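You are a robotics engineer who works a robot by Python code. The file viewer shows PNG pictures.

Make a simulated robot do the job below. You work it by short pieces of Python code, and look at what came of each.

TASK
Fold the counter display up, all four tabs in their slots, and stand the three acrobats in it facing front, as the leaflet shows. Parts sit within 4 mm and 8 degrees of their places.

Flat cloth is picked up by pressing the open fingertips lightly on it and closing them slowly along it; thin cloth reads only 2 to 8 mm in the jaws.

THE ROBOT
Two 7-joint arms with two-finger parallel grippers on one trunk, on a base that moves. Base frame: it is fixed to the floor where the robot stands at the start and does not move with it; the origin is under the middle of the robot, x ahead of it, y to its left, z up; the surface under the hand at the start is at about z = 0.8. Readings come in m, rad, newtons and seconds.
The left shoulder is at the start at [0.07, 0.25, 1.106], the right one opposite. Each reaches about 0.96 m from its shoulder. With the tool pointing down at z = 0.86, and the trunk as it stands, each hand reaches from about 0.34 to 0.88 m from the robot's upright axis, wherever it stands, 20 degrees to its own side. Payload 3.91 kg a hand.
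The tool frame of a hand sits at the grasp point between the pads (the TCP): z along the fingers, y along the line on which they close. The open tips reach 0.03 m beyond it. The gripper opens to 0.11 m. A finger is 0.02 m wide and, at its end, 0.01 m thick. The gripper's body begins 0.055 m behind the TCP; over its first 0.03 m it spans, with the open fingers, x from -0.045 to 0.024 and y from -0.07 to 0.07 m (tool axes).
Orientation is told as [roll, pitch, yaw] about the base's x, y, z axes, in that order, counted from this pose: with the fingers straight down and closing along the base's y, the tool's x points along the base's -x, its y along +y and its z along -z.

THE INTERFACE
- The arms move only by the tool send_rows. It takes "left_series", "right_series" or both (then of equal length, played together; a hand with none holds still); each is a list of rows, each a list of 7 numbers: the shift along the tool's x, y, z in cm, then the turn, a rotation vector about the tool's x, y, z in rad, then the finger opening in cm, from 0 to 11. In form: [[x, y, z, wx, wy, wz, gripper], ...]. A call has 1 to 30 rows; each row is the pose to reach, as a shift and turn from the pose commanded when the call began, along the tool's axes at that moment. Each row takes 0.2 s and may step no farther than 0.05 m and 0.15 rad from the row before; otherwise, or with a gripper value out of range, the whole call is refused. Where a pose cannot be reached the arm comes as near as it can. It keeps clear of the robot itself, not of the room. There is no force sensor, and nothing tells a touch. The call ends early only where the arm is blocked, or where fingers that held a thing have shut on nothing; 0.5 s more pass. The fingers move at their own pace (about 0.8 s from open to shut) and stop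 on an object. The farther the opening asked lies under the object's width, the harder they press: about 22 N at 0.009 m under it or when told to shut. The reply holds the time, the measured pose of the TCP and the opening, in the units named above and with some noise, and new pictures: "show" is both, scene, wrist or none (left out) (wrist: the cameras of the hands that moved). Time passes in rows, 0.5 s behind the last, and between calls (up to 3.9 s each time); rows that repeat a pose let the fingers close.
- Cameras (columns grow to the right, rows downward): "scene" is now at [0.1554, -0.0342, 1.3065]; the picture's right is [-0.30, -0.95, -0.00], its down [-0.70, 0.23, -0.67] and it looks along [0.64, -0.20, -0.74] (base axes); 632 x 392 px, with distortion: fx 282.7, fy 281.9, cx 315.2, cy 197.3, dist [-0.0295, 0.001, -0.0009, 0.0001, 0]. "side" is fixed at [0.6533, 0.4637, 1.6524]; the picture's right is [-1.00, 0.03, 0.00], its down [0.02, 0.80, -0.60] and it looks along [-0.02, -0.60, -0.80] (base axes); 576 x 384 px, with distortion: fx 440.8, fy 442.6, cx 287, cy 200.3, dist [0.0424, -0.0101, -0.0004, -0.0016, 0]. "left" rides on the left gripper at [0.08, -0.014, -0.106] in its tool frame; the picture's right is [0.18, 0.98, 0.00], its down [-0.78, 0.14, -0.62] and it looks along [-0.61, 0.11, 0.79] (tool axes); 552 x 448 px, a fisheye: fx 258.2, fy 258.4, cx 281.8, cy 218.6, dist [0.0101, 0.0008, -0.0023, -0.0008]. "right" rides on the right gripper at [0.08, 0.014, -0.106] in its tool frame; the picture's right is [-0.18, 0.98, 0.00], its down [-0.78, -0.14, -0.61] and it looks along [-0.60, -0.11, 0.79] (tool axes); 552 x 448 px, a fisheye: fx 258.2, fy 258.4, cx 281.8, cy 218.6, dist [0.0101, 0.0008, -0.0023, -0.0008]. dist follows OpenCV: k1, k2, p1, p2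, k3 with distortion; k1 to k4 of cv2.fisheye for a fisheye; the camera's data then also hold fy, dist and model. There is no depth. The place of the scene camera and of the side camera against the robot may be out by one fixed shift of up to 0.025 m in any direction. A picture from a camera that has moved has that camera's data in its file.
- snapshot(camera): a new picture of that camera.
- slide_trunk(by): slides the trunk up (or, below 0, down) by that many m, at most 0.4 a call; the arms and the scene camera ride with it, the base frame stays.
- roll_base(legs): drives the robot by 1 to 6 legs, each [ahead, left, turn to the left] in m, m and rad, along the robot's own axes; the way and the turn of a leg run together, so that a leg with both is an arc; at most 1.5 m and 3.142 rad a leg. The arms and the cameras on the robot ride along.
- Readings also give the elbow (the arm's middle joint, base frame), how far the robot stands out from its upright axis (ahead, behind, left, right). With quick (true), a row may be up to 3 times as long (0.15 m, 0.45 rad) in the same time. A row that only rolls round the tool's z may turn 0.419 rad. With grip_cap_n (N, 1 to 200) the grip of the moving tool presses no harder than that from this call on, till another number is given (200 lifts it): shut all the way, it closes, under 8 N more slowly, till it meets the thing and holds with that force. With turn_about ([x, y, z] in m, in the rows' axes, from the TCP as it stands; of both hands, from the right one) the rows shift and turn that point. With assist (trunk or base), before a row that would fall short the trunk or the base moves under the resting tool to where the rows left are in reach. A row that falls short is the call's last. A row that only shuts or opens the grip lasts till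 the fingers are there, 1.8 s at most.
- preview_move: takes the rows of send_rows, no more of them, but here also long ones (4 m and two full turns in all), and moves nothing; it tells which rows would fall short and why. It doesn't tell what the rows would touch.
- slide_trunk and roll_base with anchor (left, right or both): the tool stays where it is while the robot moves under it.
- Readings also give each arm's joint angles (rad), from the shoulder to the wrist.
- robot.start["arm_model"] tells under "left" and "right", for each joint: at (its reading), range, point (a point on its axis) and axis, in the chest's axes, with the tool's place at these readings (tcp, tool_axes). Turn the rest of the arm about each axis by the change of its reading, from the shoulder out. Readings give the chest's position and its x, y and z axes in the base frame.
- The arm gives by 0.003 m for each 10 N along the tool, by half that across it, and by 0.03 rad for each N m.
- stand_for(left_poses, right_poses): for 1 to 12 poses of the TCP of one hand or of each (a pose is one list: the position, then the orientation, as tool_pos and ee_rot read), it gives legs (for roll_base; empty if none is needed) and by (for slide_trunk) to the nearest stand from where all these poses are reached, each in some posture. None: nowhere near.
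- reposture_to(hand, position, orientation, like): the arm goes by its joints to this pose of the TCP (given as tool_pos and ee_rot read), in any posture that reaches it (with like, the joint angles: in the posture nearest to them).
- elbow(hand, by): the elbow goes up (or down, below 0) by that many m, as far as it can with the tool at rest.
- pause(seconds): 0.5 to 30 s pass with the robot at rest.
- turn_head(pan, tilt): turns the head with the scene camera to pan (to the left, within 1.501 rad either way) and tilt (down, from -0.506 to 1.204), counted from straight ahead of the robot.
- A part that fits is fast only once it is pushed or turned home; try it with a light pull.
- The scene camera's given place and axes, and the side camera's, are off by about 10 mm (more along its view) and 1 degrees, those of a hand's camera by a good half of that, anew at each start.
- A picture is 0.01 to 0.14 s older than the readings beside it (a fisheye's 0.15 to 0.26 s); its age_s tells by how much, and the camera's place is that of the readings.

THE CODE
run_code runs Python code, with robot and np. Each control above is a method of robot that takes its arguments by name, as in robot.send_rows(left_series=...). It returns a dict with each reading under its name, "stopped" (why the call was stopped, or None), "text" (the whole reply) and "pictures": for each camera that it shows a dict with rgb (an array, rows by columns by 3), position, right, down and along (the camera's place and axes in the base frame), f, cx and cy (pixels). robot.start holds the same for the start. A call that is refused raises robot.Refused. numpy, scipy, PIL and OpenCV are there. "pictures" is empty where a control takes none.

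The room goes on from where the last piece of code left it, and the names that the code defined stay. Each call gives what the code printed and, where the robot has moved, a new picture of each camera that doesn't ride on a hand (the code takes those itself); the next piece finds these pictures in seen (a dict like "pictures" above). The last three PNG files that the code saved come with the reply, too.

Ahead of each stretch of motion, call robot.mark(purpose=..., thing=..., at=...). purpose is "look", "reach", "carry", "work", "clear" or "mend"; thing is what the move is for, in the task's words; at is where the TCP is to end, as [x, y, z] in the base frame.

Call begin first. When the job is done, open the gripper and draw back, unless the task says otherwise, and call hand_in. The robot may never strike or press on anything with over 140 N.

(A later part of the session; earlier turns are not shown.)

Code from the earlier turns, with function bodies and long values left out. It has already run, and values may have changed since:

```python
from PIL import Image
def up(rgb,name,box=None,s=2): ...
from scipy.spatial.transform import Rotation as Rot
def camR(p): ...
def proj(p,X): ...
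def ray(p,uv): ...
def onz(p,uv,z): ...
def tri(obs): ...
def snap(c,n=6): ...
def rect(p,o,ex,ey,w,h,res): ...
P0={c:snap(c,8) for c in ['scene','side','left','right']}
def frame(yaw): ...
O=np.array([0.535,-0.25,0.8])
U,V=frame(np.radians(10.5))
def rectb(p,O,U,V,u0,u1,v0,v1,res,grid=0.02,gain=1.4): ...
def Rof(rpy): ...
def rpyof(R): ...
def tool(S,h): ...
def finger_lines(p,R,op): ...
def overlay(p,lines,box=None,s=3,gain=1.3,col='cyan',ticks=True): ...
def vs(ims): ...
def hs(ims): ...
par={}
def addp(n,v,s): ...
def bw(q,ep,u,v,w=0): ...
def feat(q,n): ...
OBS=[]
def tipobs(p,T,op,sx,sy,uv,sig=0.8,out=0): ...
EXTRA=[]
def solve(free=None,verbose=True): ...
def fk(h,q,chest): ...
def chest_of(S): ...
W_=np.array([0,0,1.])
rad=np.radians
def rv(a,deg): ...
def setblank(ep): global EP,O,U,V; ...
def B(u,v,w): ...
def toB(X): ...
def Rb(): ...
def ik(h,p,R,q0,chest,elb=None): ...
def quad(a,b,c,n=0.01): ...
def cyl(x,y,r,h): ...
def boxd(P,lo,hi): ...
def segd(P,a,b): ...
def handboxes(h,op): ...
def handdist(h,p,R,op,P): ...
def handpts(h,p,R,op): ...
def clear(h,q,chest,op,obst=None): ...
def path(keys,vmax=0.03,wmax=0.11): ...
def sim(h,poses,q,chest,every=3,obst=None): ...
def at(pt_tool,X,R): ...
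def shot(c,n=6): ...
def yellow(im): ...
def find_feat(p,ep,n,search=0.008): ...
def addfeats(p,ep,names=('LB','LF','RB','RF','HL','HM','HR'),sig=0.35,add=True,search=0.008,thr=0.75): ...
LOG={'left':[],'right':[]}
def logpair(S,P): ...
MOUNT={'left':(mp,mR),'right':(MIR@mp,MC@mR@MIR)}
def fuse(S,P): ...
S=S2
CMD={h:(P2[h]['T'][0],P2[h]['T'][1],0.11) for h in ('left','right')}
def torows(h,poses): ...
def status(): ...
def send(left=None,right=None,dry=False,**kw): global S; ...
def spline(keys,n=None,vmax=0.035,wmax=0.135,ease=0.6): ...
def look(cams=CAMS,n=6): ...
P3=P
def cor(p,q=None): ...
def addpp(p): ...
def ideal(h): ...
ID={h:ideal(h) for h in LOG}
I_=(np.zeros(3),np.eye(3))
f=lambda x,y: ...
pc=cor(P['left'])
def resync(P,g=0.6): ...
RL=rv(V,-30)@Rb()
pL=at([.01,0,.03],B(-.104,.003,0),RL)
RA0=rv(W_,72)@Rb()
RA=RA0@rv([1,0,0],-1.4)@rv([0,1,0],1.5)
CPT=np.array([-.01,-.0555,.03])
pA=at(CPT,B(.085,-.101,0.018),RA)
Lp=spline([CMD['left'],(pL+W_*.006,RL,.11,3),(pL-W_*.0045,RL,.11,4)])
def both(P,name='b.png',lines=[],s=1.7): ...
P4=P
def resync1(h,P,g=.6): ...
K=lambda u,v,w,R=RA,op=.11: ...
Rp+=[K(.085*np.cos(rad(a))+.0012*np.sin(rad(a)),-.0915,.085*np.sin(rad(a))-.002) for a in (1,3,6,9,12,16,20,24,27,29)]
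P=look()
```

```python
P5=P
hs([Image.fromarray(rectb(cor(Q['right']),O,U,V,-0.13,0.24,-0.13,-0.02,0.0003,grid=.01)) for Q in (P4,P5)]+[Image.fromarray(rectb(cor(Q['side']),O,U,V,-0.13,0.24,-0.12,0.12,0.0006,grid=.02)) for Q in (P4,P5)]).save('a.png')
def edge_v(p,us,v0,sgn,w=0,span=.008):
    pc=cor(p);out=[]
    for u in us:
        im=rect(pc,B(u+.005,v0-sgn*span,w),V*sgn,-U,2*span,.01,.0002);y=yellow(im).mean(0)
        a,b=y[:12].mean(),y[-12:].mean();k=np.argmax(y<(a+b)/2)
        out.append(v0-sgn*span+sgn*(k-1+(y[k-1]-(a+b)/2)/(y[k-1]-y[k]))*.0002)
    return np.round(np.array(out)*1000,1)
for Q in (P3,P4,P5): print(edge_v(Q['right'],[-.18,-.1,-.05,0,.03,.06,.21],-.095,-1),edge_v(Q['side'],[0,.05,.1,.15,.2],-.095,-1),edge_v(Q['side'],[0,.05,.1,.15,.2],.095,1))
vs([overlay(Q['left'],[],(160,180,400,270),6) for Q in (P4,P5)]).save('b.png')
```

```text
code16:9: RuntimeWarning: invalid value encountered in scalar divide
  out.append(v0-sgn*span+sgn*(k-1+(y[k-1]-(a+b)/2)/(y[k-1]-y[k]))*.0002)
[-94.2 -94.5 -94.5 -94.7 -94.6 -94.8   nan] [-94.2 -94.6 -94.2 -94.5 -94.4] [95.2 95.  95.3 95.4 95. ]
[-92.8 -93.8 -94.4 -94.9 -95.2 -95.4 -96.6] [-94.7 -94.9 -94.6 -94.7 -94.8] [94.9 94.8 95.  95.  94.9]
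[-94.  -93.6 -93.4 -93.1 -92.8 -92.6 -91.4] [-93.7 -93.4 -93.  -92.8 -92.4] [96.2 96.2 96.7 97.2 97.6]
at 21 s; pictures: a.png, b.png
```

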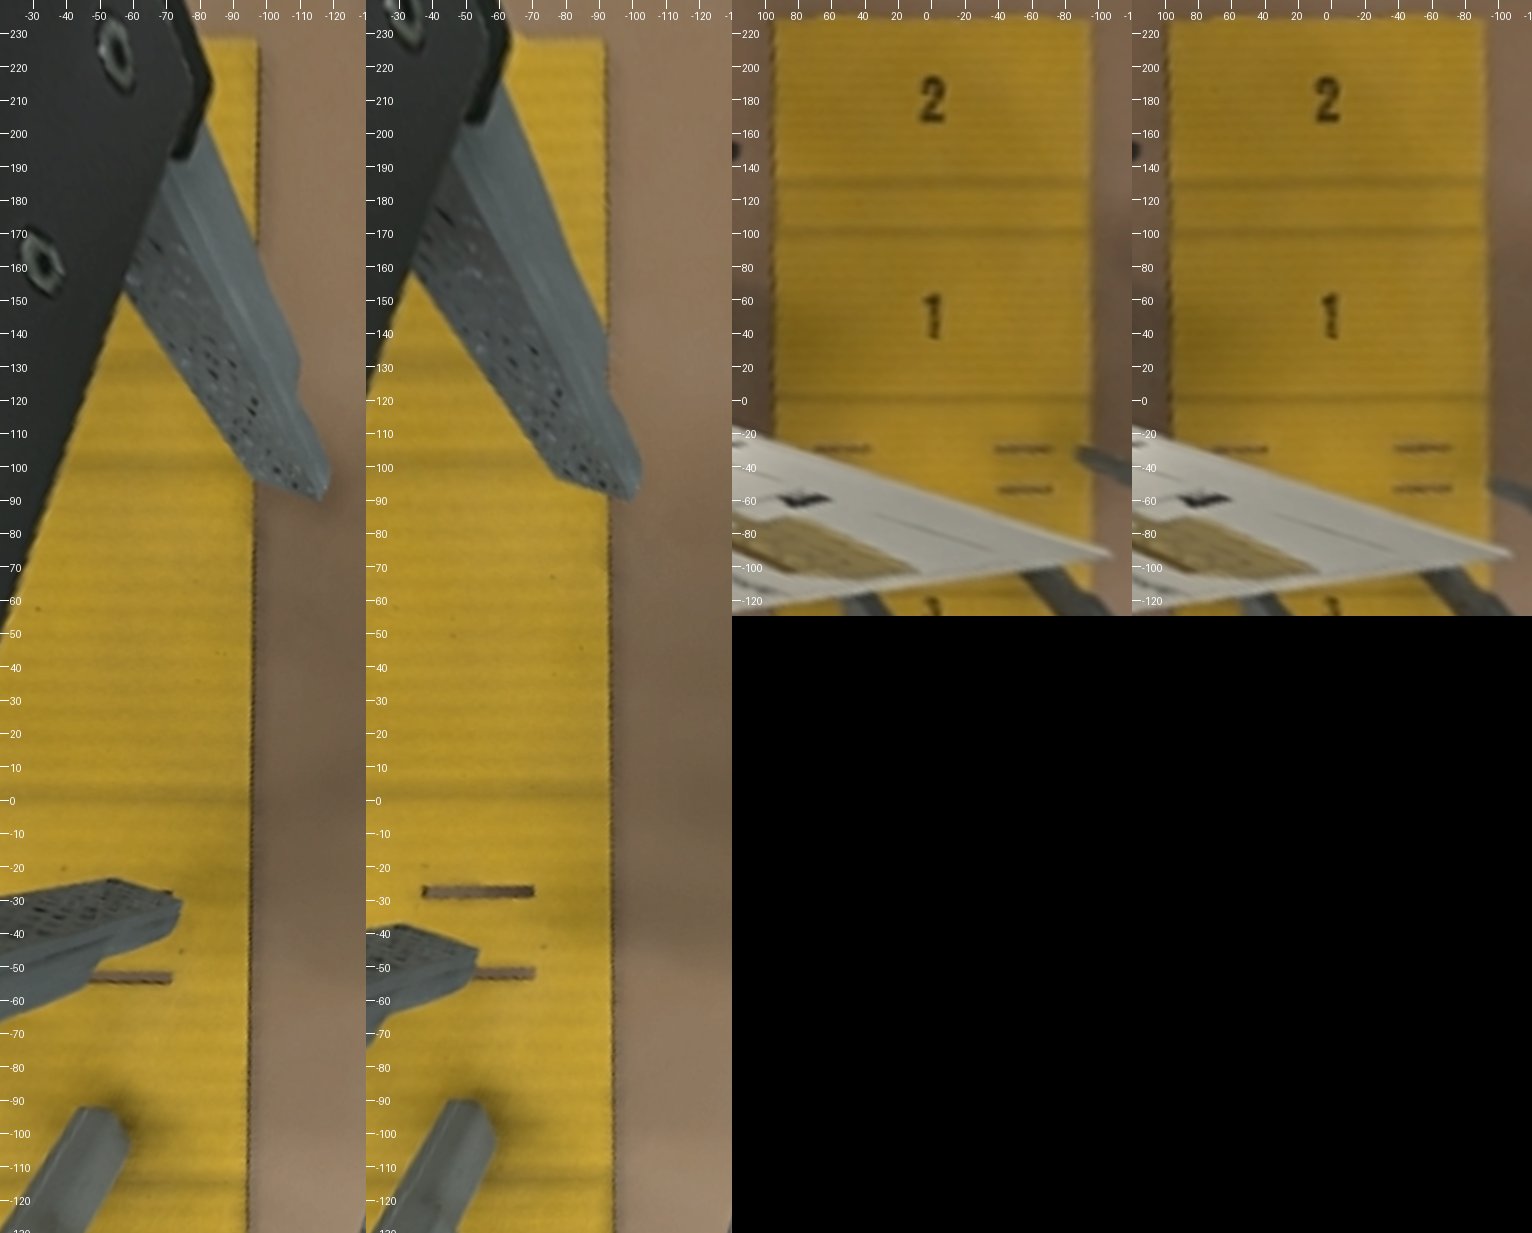

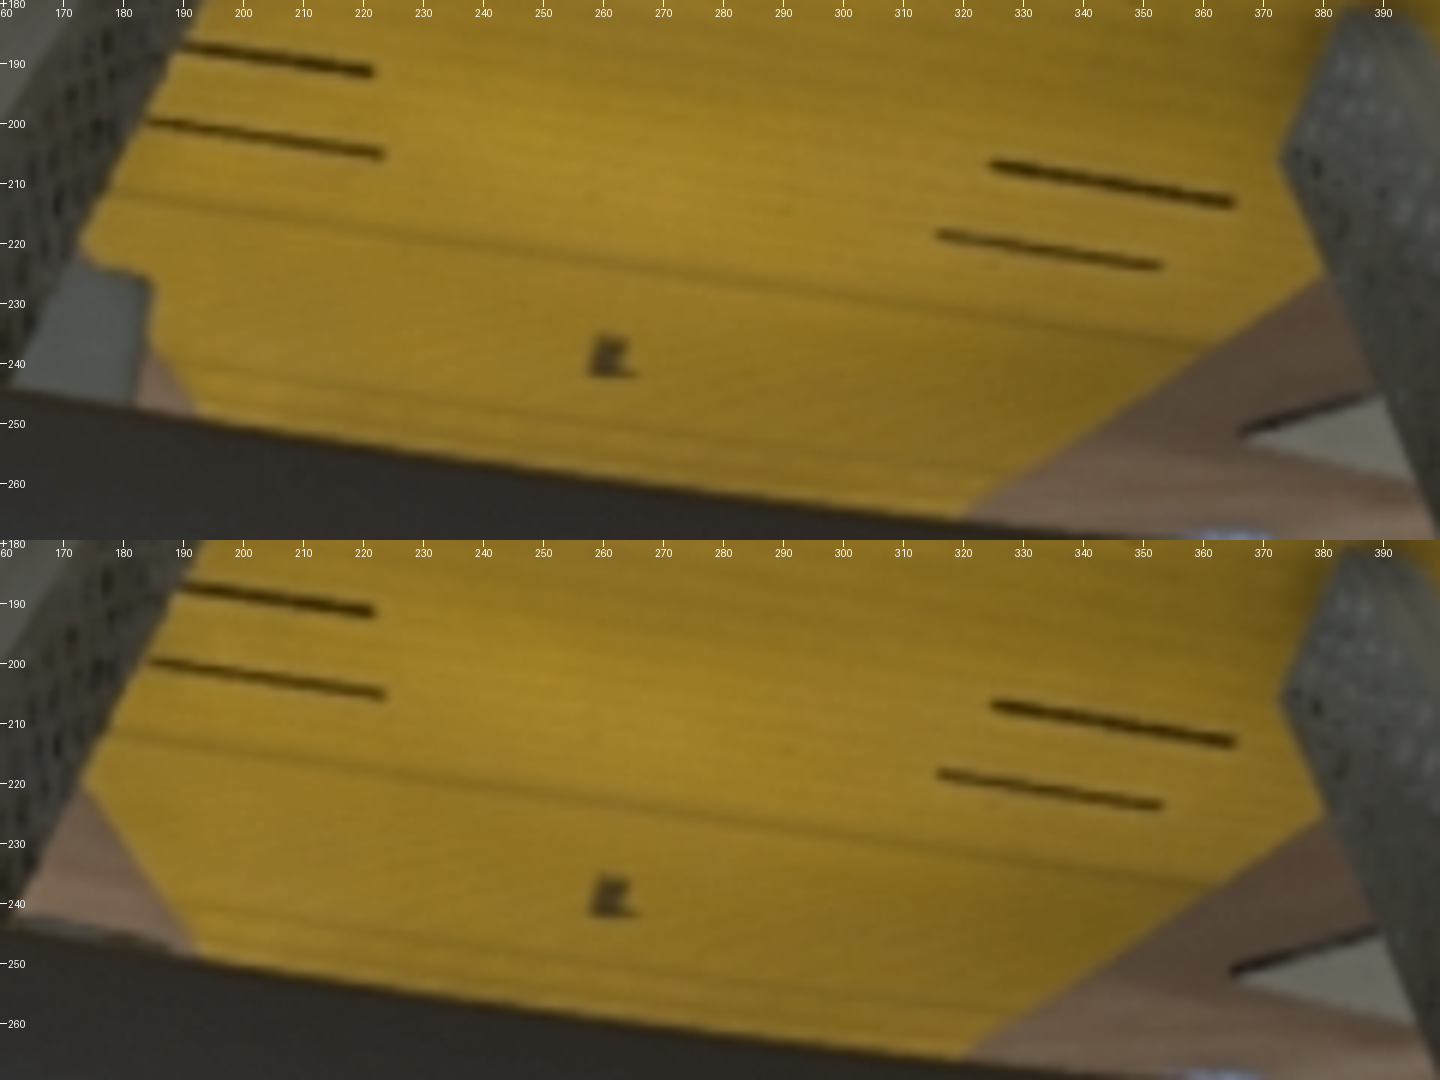

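```python
Rp=[K(.080,-.097,.032),K(.084,-.099,.02),K(.085,-.099,.008),K(.085,-.099,.001),K(.085,-.099,-.002),K(.085,-.098,-.003)]+[K(.085,v,-.003) for v in (-.096,-.094,-.092,-.090,-.0885)]
Rp+=[K(.085*np.cos(rad(a))+.0012*np.sin(rad(a)),-.088+a*.0001,.085*np.sin(rad(a))-.002) for a in (0.5,2,4,6,8,10)]
robot.mark(purpose='mend',thing='counter display: raise back wall (panel 1)',at=list(map(float,Rp[-1][0])))
send(None,Rp)
P=look();both(P)
overlay(cor(P['right']),[],(110,140,290,260),7).save('a.png')
```

```text
t 24.9 rows 17 stopped None chest [-0.0359, -0.2806, 1.2551]
["right joints allow a turn about the tool's z of: [0.698, -5.76]"]
left B [-109.9    5.7   31.8] err mm [0.5 2.7 5.3] deg [ 0.  -0.1  0.6] op 0.1099 q [1.306, 0.185, -2.047, 1.92, -2.482, 1.487, -0.941] elb [0.4136, 0.0216, 1.1443] ('leaflet', np.float64(0.068))
right B [ 29.1 -76.9  43.9] err mm [ 0.1  1.9 -0.5] deg [-0.1 -0.2  0.1] op 0.1101 q [0.942, 0.297, -1.192, 1.395, -2.183, 1.641, 2.658] elb [0.344, -0.6306, 1.0334] ('tray', np.float64(0.109))
at 25 s; pictures: scene, side, b.png, a.png
```

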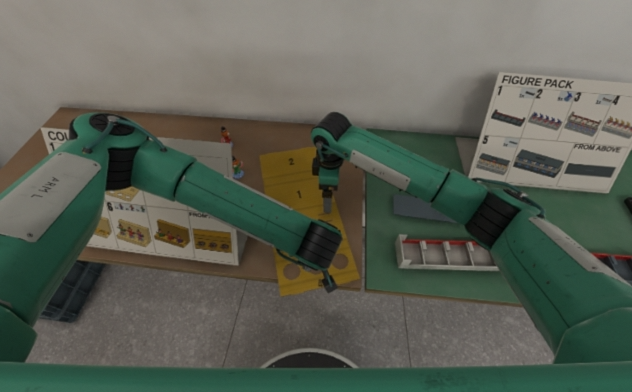

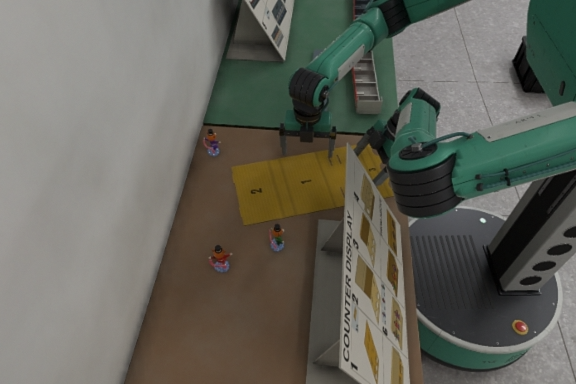

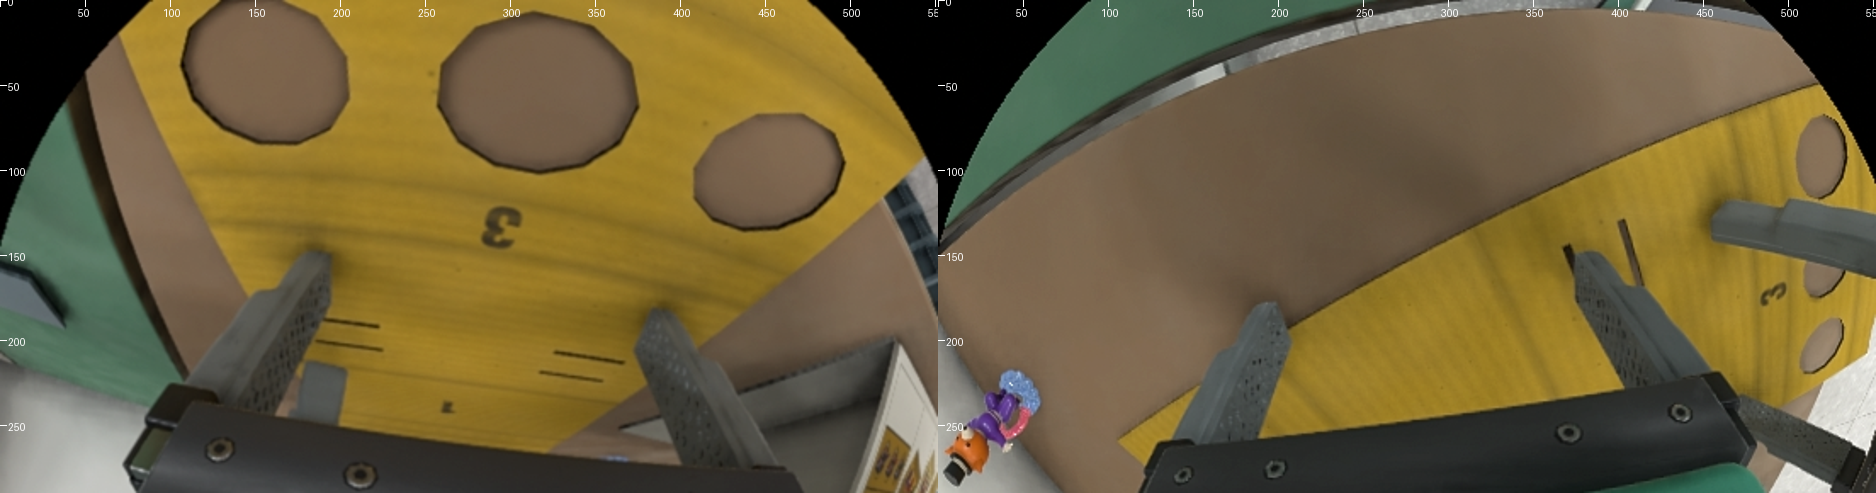

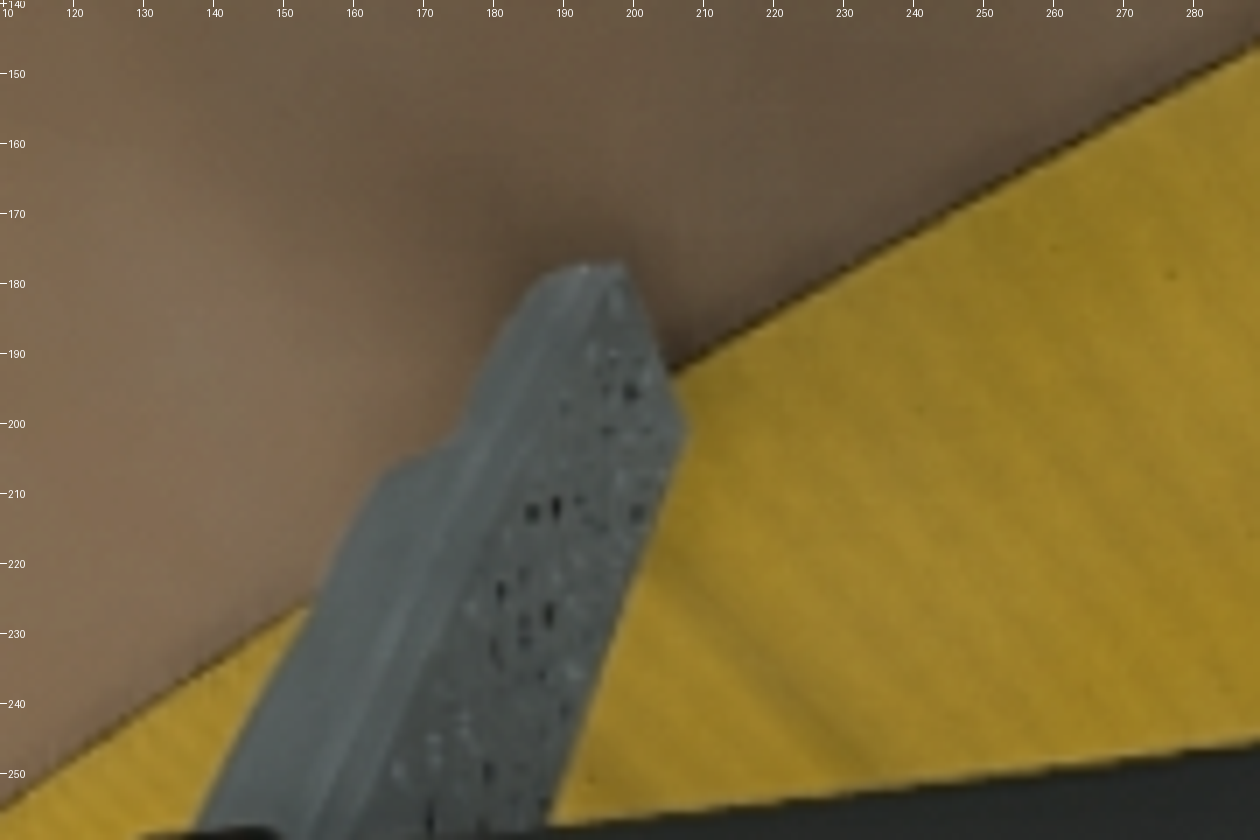

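```python
P6=P
for Q in (P5,P6):
    print(edge_v(Q['right'],[-.18,-.1,-.05,0,.03,.06,.21],-.091,-1),edge_v(Q['side'],[0,.05,.1,.15,.2],-.091,-1),edge_v(Q['side'],[0,.05,.1,.15,.2],.099,1))
    p,R=Q['right']['T'];print('corner',toB(p+R@CPT),'cmd',toB(CMD['right'][0]+CMD['right'][1]@CPT))
    p,R=Q['left']['T'];print('left',toB(p),np.degrees(Rot.from_matrix(R@RL.T).as_rotvec()))
hs([overlay(cor(P['right']),[],(430,90,552,170),8),overlay(cor(P['left']),[],(150,190,230,260),8)]).save('a.png')
overlay(cor(P['right']),[],(350,130,470,250),8).save('b.png')
```

```text
[-94.  -93.7 -93.4 -93.1 -92.8 -92.6 -91.3] [-92.4 -92.2 -91.8 -91.5 -91.2] [96.9 97.1 97.6 98.1 98.4]
corner [ 0.0748 -0.0917  0.0378] cmd [ 0.0839 -0.087   0.0128]
left [-0.1098  0.0042  0.0314] [ 0.0874 -0.2174  0.4515]
[-90.  -91.2 -90.1 -89.  -88.3 -87.6 -84.9] [-91.2 -90.1 -89.4 -88.8 -88. ] [ 98.8  99.2 100.1 101.1 101.9]
corner [ 0.0843 -0.0852  0.0122] cmd [ 0.0839 -0.087   0.0128]
left [-0.1093  0.0051  0.0319] [ 0.0739 -0.1569  0.6045]
at 25 s; pictures: a.png, b.png
```

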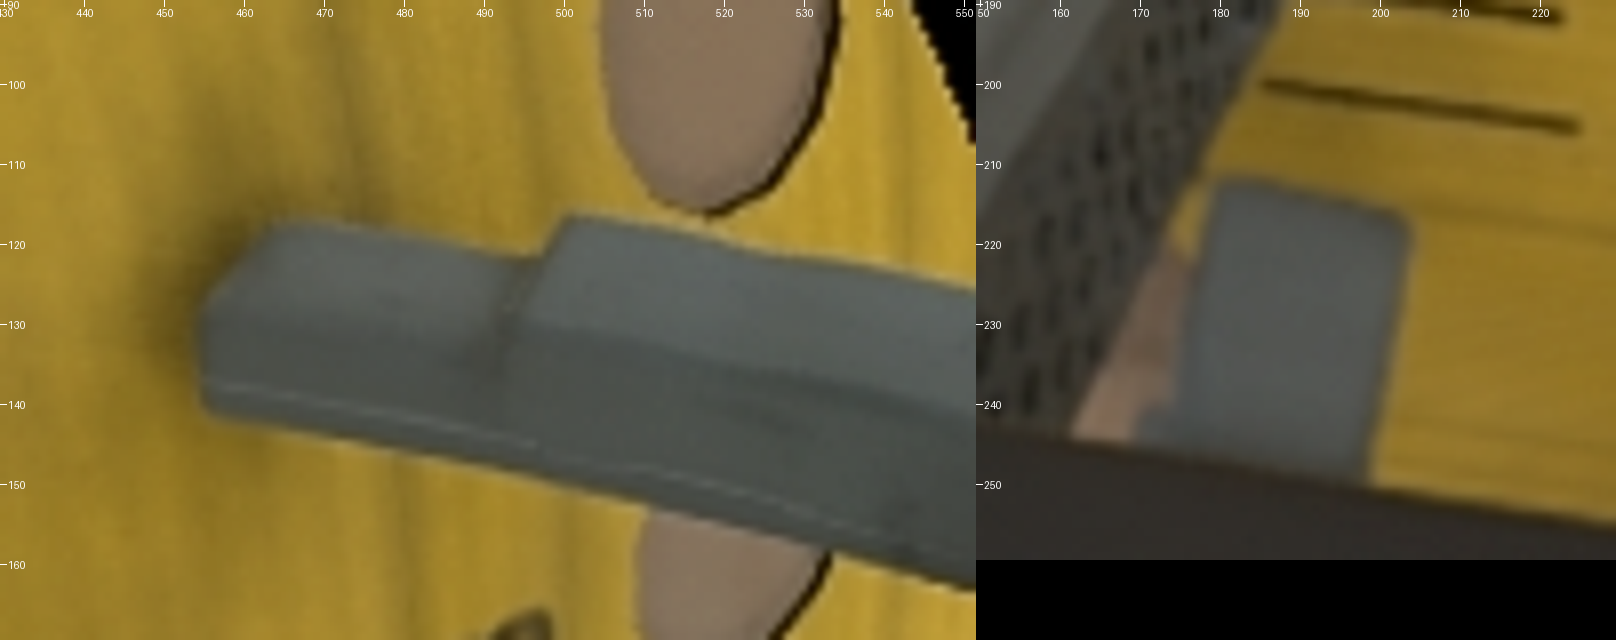

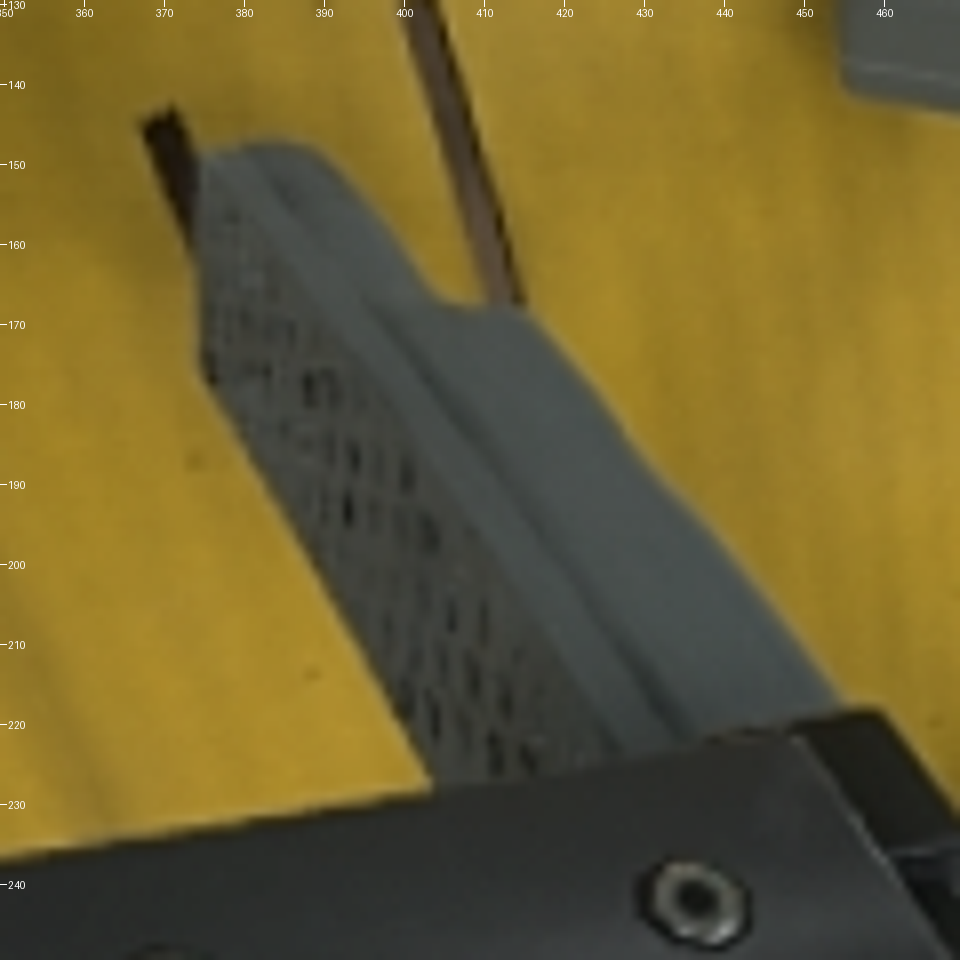

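```python
def line_res(pc,X0,X1,uv):
    a=X0-pc['position'];b=X1-pc['position'];n=np.cross(a,b);n/=np.linalg.norm(n)
    return ray(pc,uv)@n*pc['f']
def add_edge(p,ep,us,v0,sgn,sig=.4):
    vv=edge_v(p,us,v0,sgn)/1000;uv=np.array([proj(cor(p),B(u,v,0)) for u,v in zip(us,vv)])
    EXTRA.append(lambda q,C:line_res(C(p),bw(q,ep,-.2,sgn*q['hw'][0]),bw(q,ep,.2,sgn*q['hw'][0]),uv)/sig)
addp('b1',par['b0']+[0,.0055,rad(1.1)],.05)
add_edge(P6['right'],'b1',[-.1,-.05,0,.03,.06,.21],-.091,-1,.7);add_edge(P6['side'],'b1',[.05,.1,.15,.2],-.09,-1);add_edge(P6['side'],'b1',[.05,.1,.15,.2],.1,1)
addfeats(P6['left'],'b1',('LB','LF','HL'));addfeats(P6['right'],'b1',('HL','HR'),sig=.7)
addpp(P6['left']);addpp(P6['right'])
solve(['b1',P6['left']['pp'],P6['right']['pp']]);setblank('b1')
hs([Image.fromarray(rectb(cor(P6[c]),O,U,V,-0.23,0.24,-0.11,0.11,0.0004,grid=.01)) for c in ('left','right','side')]).save('a.png')
```

```text
left LB 0.78 [ 2.3 -0.8]
left HL 0.97 [ 0.6 -1.4]
right HL 0.98 [-3.8  1.9]
rms 0.5153330588016596
b1 [ 0.5269 -0.2667  0.2088] +- [0.0006 0.0004 0.0019]
pp25 [-0.0004  0.0001 -0.0005 -0.0003  0.0007 -0.0001] +- [0.0005 0.0004 0.0004 0.0015 0.0015 0.0014]
pp26 [ 0.0007 -0.0014 -0.0007 -0.0004 -0.0007 -0.0006] +- [0.0006 0.0005 0.0006 0.0015 0.0015 0.0014]
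  out scene2LB [ 1.0242 -0.1892]
at 25 s; pictures: a.png
```

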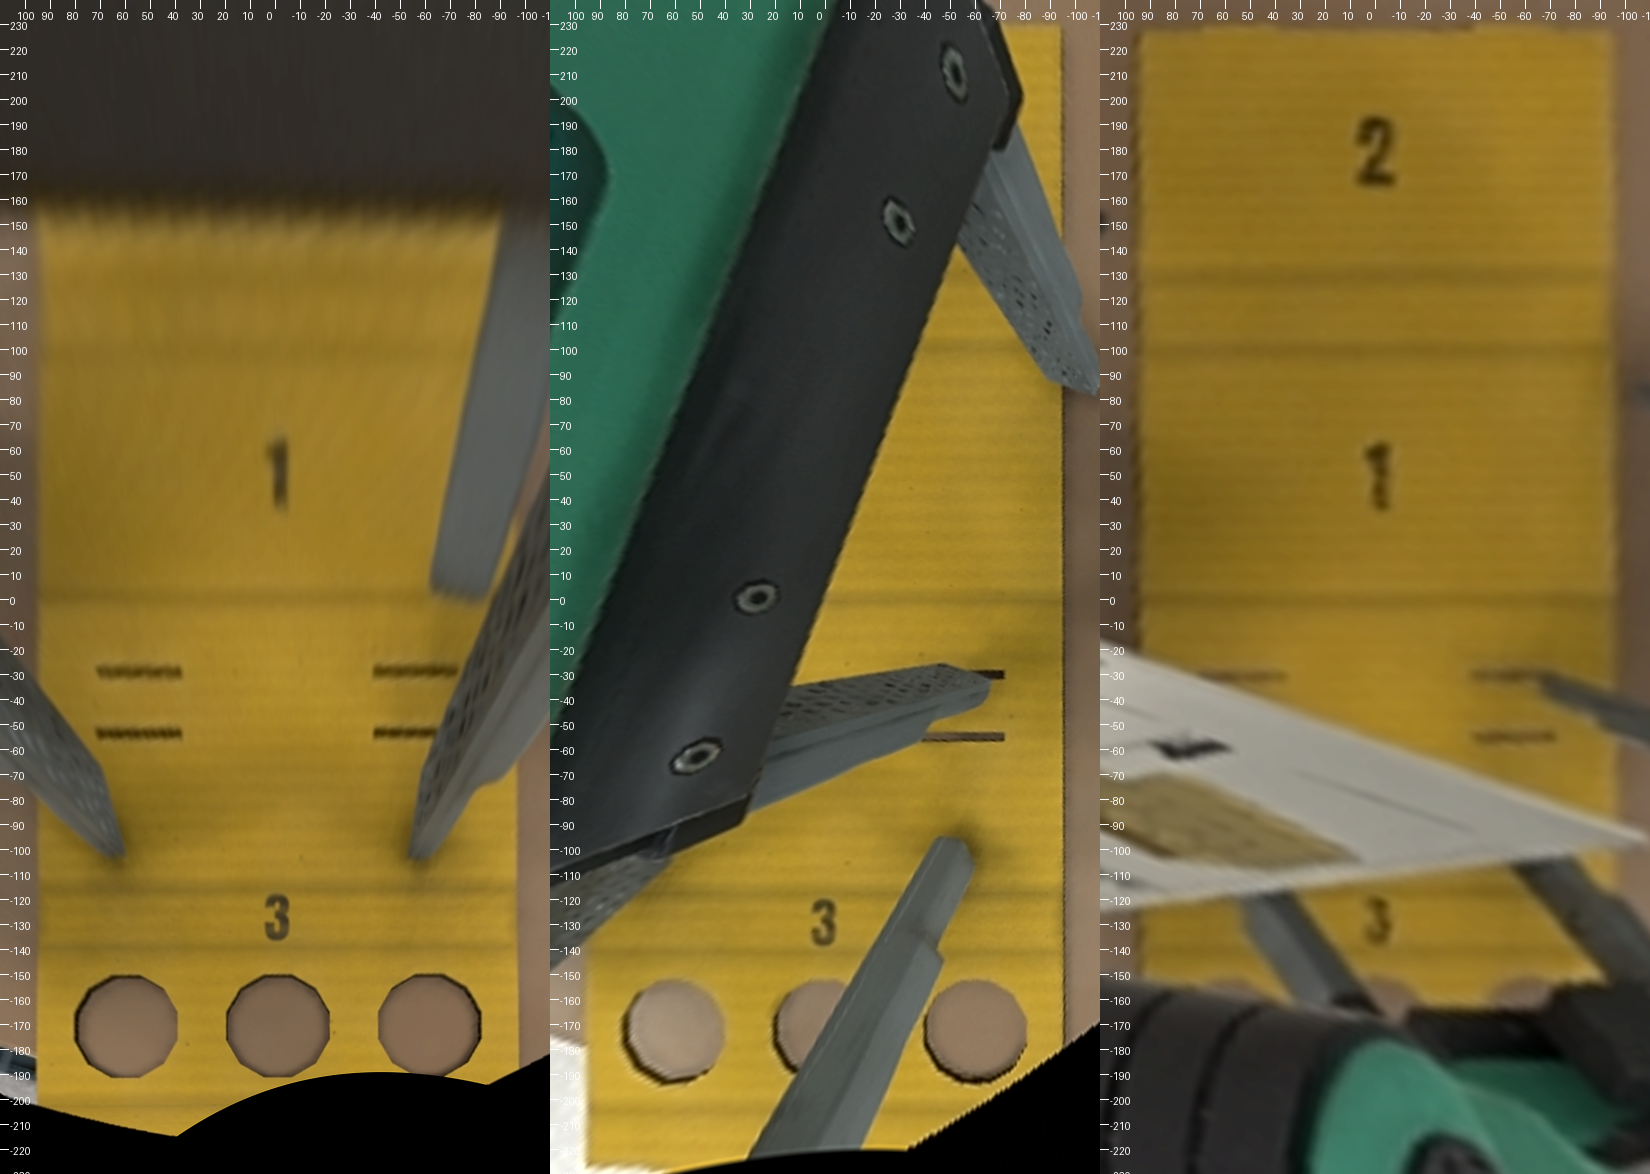

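```python
RE=rv(W_,90)@Rb()@rv([1,0,0],-1.2);FP=np.array([0,-.0555,.03])
KE=lambda u,w,op=.11,v=-.022:(at(FP,B(u,v,w),RE),RE,op)
send(None,spline([CMD['right'],KE(.236,.012),KE(.236,-.003)]),dry=True)
def moved_chest(dx,dy,da,dz=0):
    c,R=chest_of(S);b=np.r_[S['robot x, y, heading'][:2],0];Z=rv(W_,np.degrees(da))
    return b+Z@(c-b)+[dx,dy,dz],Z@R
for mv in [(0,0,.2,0),(0.02,0,.2,0.03)]:
    ch=moved_chest(*mv);print(mv)
    sim('left',[CMD['left']],S['left_joint angles'],ch)
    keys=[CMD['right'],KE(.236,-.003),(B(0,-.03,.23),RE,0),(B(0,-.11,.16),rv(U,60)@rv(W_,90)@Rb(),.04),
     (B(0.02,-.11,.12),rv(V,-90)@rv(U,90)@rv(W_,90)@Rb(),.0),(B(-0.03,-.11,.09),rv(U,-25)@rv(V,-180)@rv(U,90)@rv(W_,90)@Rb(),.0)]
    sim('right',path(keys),S['right_joint angles'],ch,5)
```

```text
PREVIEW 8 right hand would fall short: row 8 (row 8: joint 4 at its end (1 is at the shoulder); short by 0.011 m and 0.017 rad; the last pose is in reach with the trunk moved by -0.05 m; with assist the robot looks for a place from which the rows are in reach)
(0, 0, 0.2, 0)
0 [ 0.418 -0.289  0.828] [ 1.29 -0.01 -2.04  1.77 -2.46  1.41 -1.09] err 0.00 elb [0.36 0.03 1.14] ('leaflet', np.float64(0.092))
0 [ 0.593 -0.328  0.843] [ 0.9   0.51 -1.12  1.48 -2.14  1.62  2.67] err 0.00 elb [ 0.39 -0.63  1.04] ('tray', np.float64(0.114))
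5 [ 0.709 -0.251  0.83 ] [ 1.08  0.16 -1.16  0.79 -2.12  1.46  2.12] err 0.00 elb [ 0.43 -0.49  1.08] ('purple', np.float64(0.067))
10 [ 0.621 -0.273  0.93 ] [ 1.06  0.4  -1.12  1.41 -2.06  1.72  2.42] err 0.00 elb [ 0.43 -0.58  1.08] ('leaflet', np.float64(0.118))
15 [ 0.533 -0.296  1.031] [ 1.09  0.52 -1.03  1.81 -1.91  1.93  2.67] err 0.00 elb [ 0.43 -0.63  1.1 ] ('leaflet', np.float64(0.12))
20 [ 0.541 -0.335  0.996] [ 0.8   0.72 -0.77  1.83 -1.7   1.53  2.41] err 0.00 elb [ 0.35 -0.71  1.05] ('tray', np.float64(0.124))
25 [ 0.55  -0.374  0.961] [ 0.48  0.75 -0.5   1.68 -1.32  1.31  1.96] err 0.00 elb [ 0.28 -0.74  1.  ] ('tray', np.float64(0.078))
30 [ 0.556 -0.373  0.948] [ 0.36  0.67 -0.37  1.64 -1.27  1.24  1.34] err 0.00 elb [ 0.25 -0.72  0.97] ('tray', np.float64(0.059))
35 [ 0.563 -0.372  0.935] [ 0.31  0.55 -0.26  1.52 -1.18  1.32  0.68] err 0.00 elb [ 0.24 -0.69  0.93] ('tray', np.float64(0.037))
40 [ 0.569 -0.37   0.921] [ 0.35  0.43 -0.19  1.34 -1.11  1.52  0.05] err 0.00 elb [ 0.25 -0.64  0.92] ('tray', np.float64(0.015))
45 [ 0.553 -0.374  0.911] [ 0.35  0.45 -0.19  1.38 -1.22  1.59 -0.42] err 0.00 elb [ 0.25 -0.65  0.92] ('tray', np.float64(0.02))
50 [ 0.537 -0.377  0.901] [ 0.31  0.47 -0.19  1.49 -1.36  1.58 -0.88] err 0.00 elb [ 0.24 -0.66  0.92] ('tray', np.float64(0.025))
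55 [ 0.52  -0.381  0.891] [ 0.23  0.5  -0.18  1.63 -1.5   1.5  -1.32] err 0.00 elb [ 0.21 -0.68  0.92] ('tray', np.float64(0.03))
(0.02, 0, 0.2, 0.03)
0 [ 0.418 -0.289  0.828] [ 1.23 -0.02 -2.08  1.76 -2.52  1.41 -1.05] err 0.00 elb [0.37 0.03 1.14] ('leaflet', np.float64(0.088))
0 [ 0.593 -0.328  0.843] [ 0.85  0.52 -1.14  1.5  -2.17  1.57  2.69] err 0.00 elb [ 0.4  -0.64  1.06] ('purple', np.float64(0.129))
5 [ 0.709 -0.251  0.83 ] [ 1.03  0.18 -1.18  0.84 -2.13  1.43  2.15] err 0.00 elb [ 0.45 -0.5   1.09] ('purple', np.float64(0.067))
10 [ 0.621 -0.273  0.93 ] [ 1.01  0.42 -1.14  1.46 -2.08  1.68  2.46] err 0.00 elb [ 0.44 -0.59  1.09] ('leaflet', np.float64(0.118))
15 [ 0.533 -0.296  1.031] [ 1.03  0.53 -1.06  1.86 -1.95  1.9   2.7 ] err 0.00 elb [ 0.44 -0.64  1.11] ('leaflet', np.float64(0.12))
20 [ 0.541 -0.335  0.996] [ 0.74  0.74 -0.8   1.87 -1.73  1.46  2.41] err 0.00 elb [ 0.36 -0.72  1.07] ('tray', np.float64(0.147))
25 [ 0.55  -0.374  0.961] [ 0.43  0.77 -0.54  1.7  -1.31  1.24  1.92] err 0.00 elb [ 0.28 -0.75  1.03] ('lid', np.float64(0.102))
30 [ 0.556 -0.373  0.948] [ 0.3   0.69 -0.4   1.65 -1.25  1.19  1.28] err 0.00 elb [ 0.25 -0.73  0.99] ('lid', np.float64(0.078))
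35 [ 0.563 -0.372  0.935] [ 0.25  0.56 -0.29  1.53 -1.15  1.28  0.61] err 0.00 elb [ 0.24 -0.7   0.96] ('tray', np.float64(0.057))
40 [ 0.569 -0.37   0.921] [ 0.29  0.45 -0.22  1.34 -1.08  1.49 -0.01] err 0.00 elb [ 0.25 -0.65  0.94] ('tray', np.float64(0.029))
45 [ 0.553 -0.374  0.911] [ 0.29  0.46 -0.22  1.38 -1.21  1.56 -0.48] err 0.00 elb [ 0.25 -0.66  0.95] ('tray', np.float64(0.037))
50 [ 0.537 -0.377  0.901] [ 0.25  0.49 -0.22  1.49 -1.35  1.54 -0.93] err 0.00 elb [ 0.24 -0.67  0.95] ('tray', np.float64(0.044))
55 [ 0.52  -0.381  0.891] [ 0.17  0.51 -0.2   1.63 -1.49  1.45 -1.38] err 0.00 elb [ 0.21 -0.68  0.94] ('tray', np.float64(0.048))
at 25 s; pictures: scene, side
```

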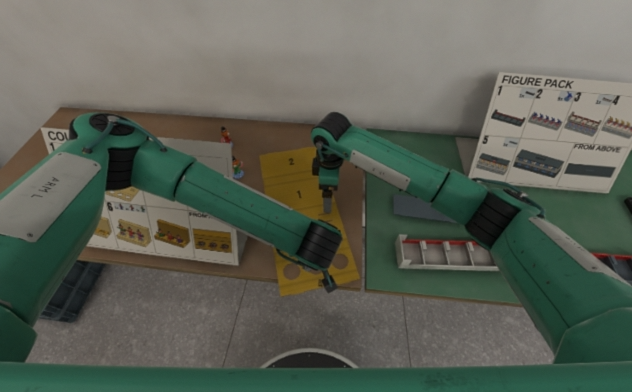

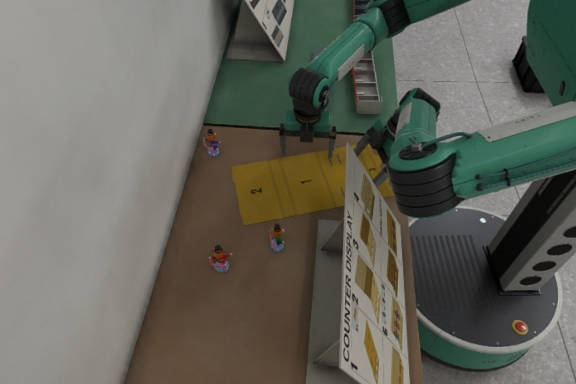

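```python
robot.mark(purpose='reach',thing='counter display: far edge of the back part',at=list(map(float,KE(.236,.008)[0])))
S=robot.roll_base(legs=[[0.02,0,0.2]],anchor='both');print(S['stopped'],S['robot x, y, heading']);status()
P=look(['left','right'],2);resync1('right',P,.7)
if np.linalg.norm(P['right']['T'][0]-CMD['right'][0])<.004:
    send(None,spline([CMD['right'],KE(.20,.02),KE(.236,.008)+(2,)]))
P=look();both(P)
hs([Image.fromarray(rectb(cor(P[c]),O,U,V,-0.23,0.25,-0.11,0.11,0.0005,grid=.01)) for c in ('left','right','side')]).save('a.png')
```

```text
None [-0.0201, -0.2764, 0.186]
left B [-112.1   -2.3   31.7] err mm [-0.8 -3.4  5.2] deg [-0.  -0.5 -0.2] op 0.1098 q [1.29, -0.009, -2.049, 1.834, -2.48, 1.463, -1.035] elb [0.3832, 0.0268, 1.1344] ('leaflet', np.float64(0.085))
right B [ 24.4 -88.8  42.2] err mm [-1.9 -5.3 -2.2] deg [ 0.2 -0.  -0.6] op 0.1101 q [0.831, 0.585, -1.107, 1.655, -2.154, 1.644, 2.801] elb [0.3876, -0.6644, 1.0333] ('tray', np.float64(0.106))
t 29.2 rows 8 stopped None chest [-0.0162, -0.2785, 1.255]
["right joints allow a turn about the tool's z of: [0.873, -5.236]"]
left B [-112.   -2.   32.] err mm [-0.6 -3.2  5.5] deg [-0.1 -0.7 -0.3] op 0.1101 q [1.29, -0.009, -2.049, 1.838, -2.482, 1.464, -1.033] elb [0.3768, 0.0289, 1.1359] ('leaflet', np.float64(0.086))
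right B [181.9 -24.2  39.8] err mm [ 0.8 -2.2  0.6] deg [ 0.   0.1 -0.4] op 0.1101 q [1.065, 0.218, -1.166, 0.951, -2.119, 1.513, 2.206] elb [0.4499, -0.5132, 1.0721] ('purple', np.float64(0.079))
at 29 s; pictures: scene, side, b.png, a.png
```

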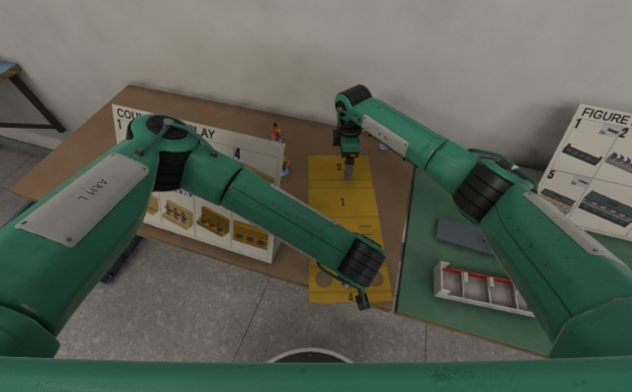

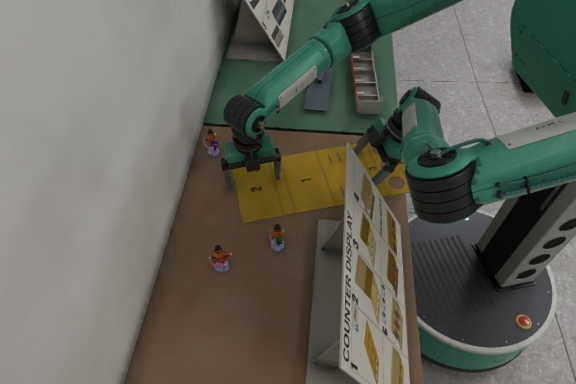

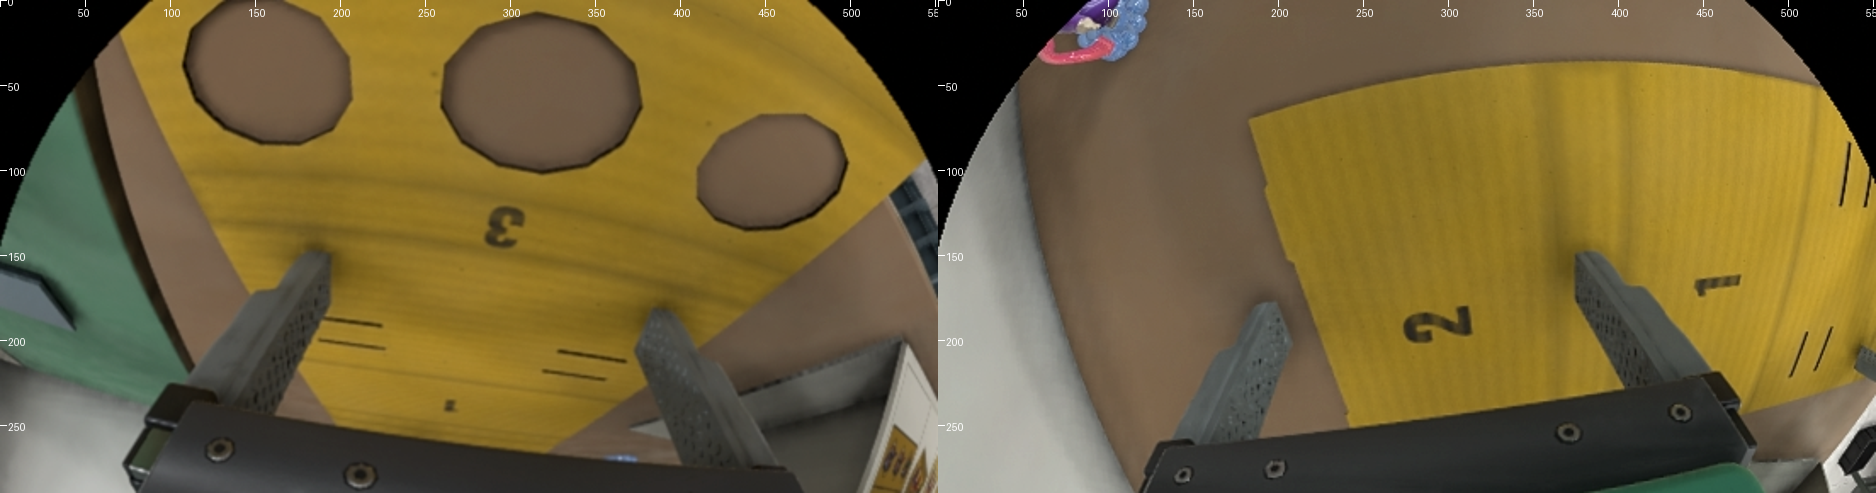

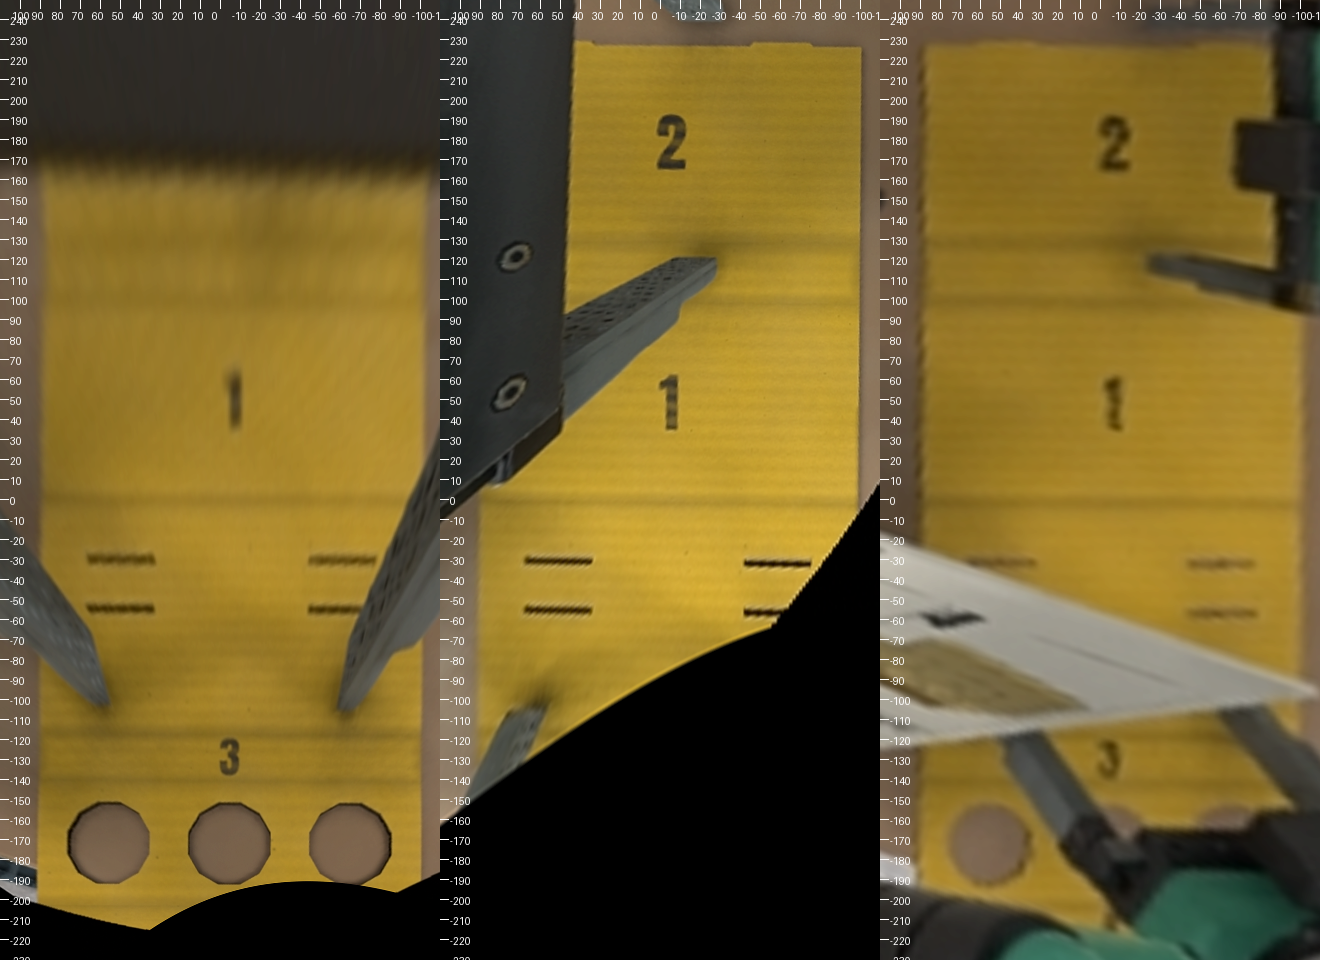

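```python
P7=P
addp('b2',par['b1']+np.r_[(-.001*U-.0055*V)[:2],rad(-.2)],.05)
add_edge(P['right'],'b2',[.03,.06,.12,.16,.21],-.1,-1,.7);add_edge(P['side'],'b2',[-.05,0,.05],-.1,-1);add_edge(P['side'],'b2',[.05,.1,.15,.2],.089,1)
addfeats(P['left'],'b2',('LB','LF','HL'),thr=.7);addfeats(P['right'],'b2',('LB','LF'),sig=.7,thr=.7)
addpp(P['left']);addpp(P['right'])
solve(['b2',P['left']['pp'],P['right']['pp']]);setblank('b2')
resync1('right',P,.7)
pl,Rl=cor(P['left'])['T'];CMD['left']=(np.r_[pl[:2],CMD['left'][0][2]],CMD['left'][1],.11)
Lp=[(CMD['left'][0]-W_*d,CMD['left'][1],.11) for d in (.001,.002,.0025)]
KE=lambda u,w,op=.11,v=-.019:(at(FP,B(u,v,w),RE),RE,op)
Rp=[KE(.236,.004),KE(.235,0),KE(.235,-.002),KE(.234,-.003),KE(.232,-.003),KE(.230,-.003),KE(.229,-.003)]
robot.mark(purpose='work',thing='counter display: lift the far edge of the back part',at=list(map(float,KE(.22,.03)[0])))
send(Lp,Rp)
Rp=[KE(.229,-.003,.09)]+[KE(.13+.099*np.cos(rad(a)),.099*np.sin(rad(a))-.002,.09) for a in (1,4,9,14,19,23)]
send(None,Rp,grip_cap_n=5)
P=look();both(P)
```

```text
left LB 0.76 [0.8 1.3]
left HL 0.98 [0.1 1.1]
right LB 0.90 [-0.1  1.5]
right LF 0.91 [-0.2  1.8]
rms 0.46714891176746837
b2 [ 0.5268 -0.2717  0.2039] +- [0.0005 0.0004 0.0019]
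pp28 [-0.     -0.0001 -0.0001 -0.0002  0.0004 -0.0005] +- [0.0005 0.0004 0.0003 0.0015 0.0014 0.0014]
pp29 [ 0.0002 -0.0008 -0.     -0.0002 -0.0001  0.0007] +- [0.0005 0.0004 0.0004 0.0015 0.0014 0.0014]
  out scene2LB [ 1.0242 -0.1892]
t 30.9 rows 7 stopped None chest [-0.0162, -0.2788, 1.2551]
["left joints allow a turn about the tool's z of: [2.443, -4.538]", "right joints allow a turn about the tool's z of: [0.873, -5.236]"]
left B [-111.     2.1   31.7] err mm [-0.3 -0.7  7.7] deg [-0.  -0.8 -0.2] op 0.1101 q [1.29, -0.01, -2.051, 1.834, -2.485, 1.466, -1.031] elb [0.3835, 0.0272, 1.1345] ('leaflet', np.float64(0.085))
right B [175.  -20.   29.1] err mm [ 0.9 -0.7  0.9] deg [ 0.1 -0.2  0.1] op 0.1101 q [1.045, 0.232, -1.173, 0.979, -2.128, 1.499, 2.213] elb [0.4429, -0.522, 1.0648] ('purple', np.float64(0.078))
t 38.6 rows 7 stopped None chest [-0.0164, -0.2791, 1.255]
["right joints allow a turn about the tool's z of: [1.047, -5.236]"]
left B [-111.3    2.9   31.3] err mm [-0.6  0.1  7.3] deg [-0.1 -0.4 -0.3] op 0.1101 q [1.288, -0.01, -2.049, 1.836, -2.48, 1.464, -1.033] elb [0.379, 0.0263, 1.1366] ('leaflet', np.float64(0.086))
right B [165.5 -17.4  66.4] err mm [-0.8  1.9 -1.4] deg [ 0.1  0.  -0.1] op 0.0894 q [1.066, 0.272, -1.161, 1.093, -2.107, 1.573, 2.269] elb [0.4483, -0.5345, 1.0724] ('purple', np.float64(0.102))
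at 39 s; pictures: scene, side, b.png
```

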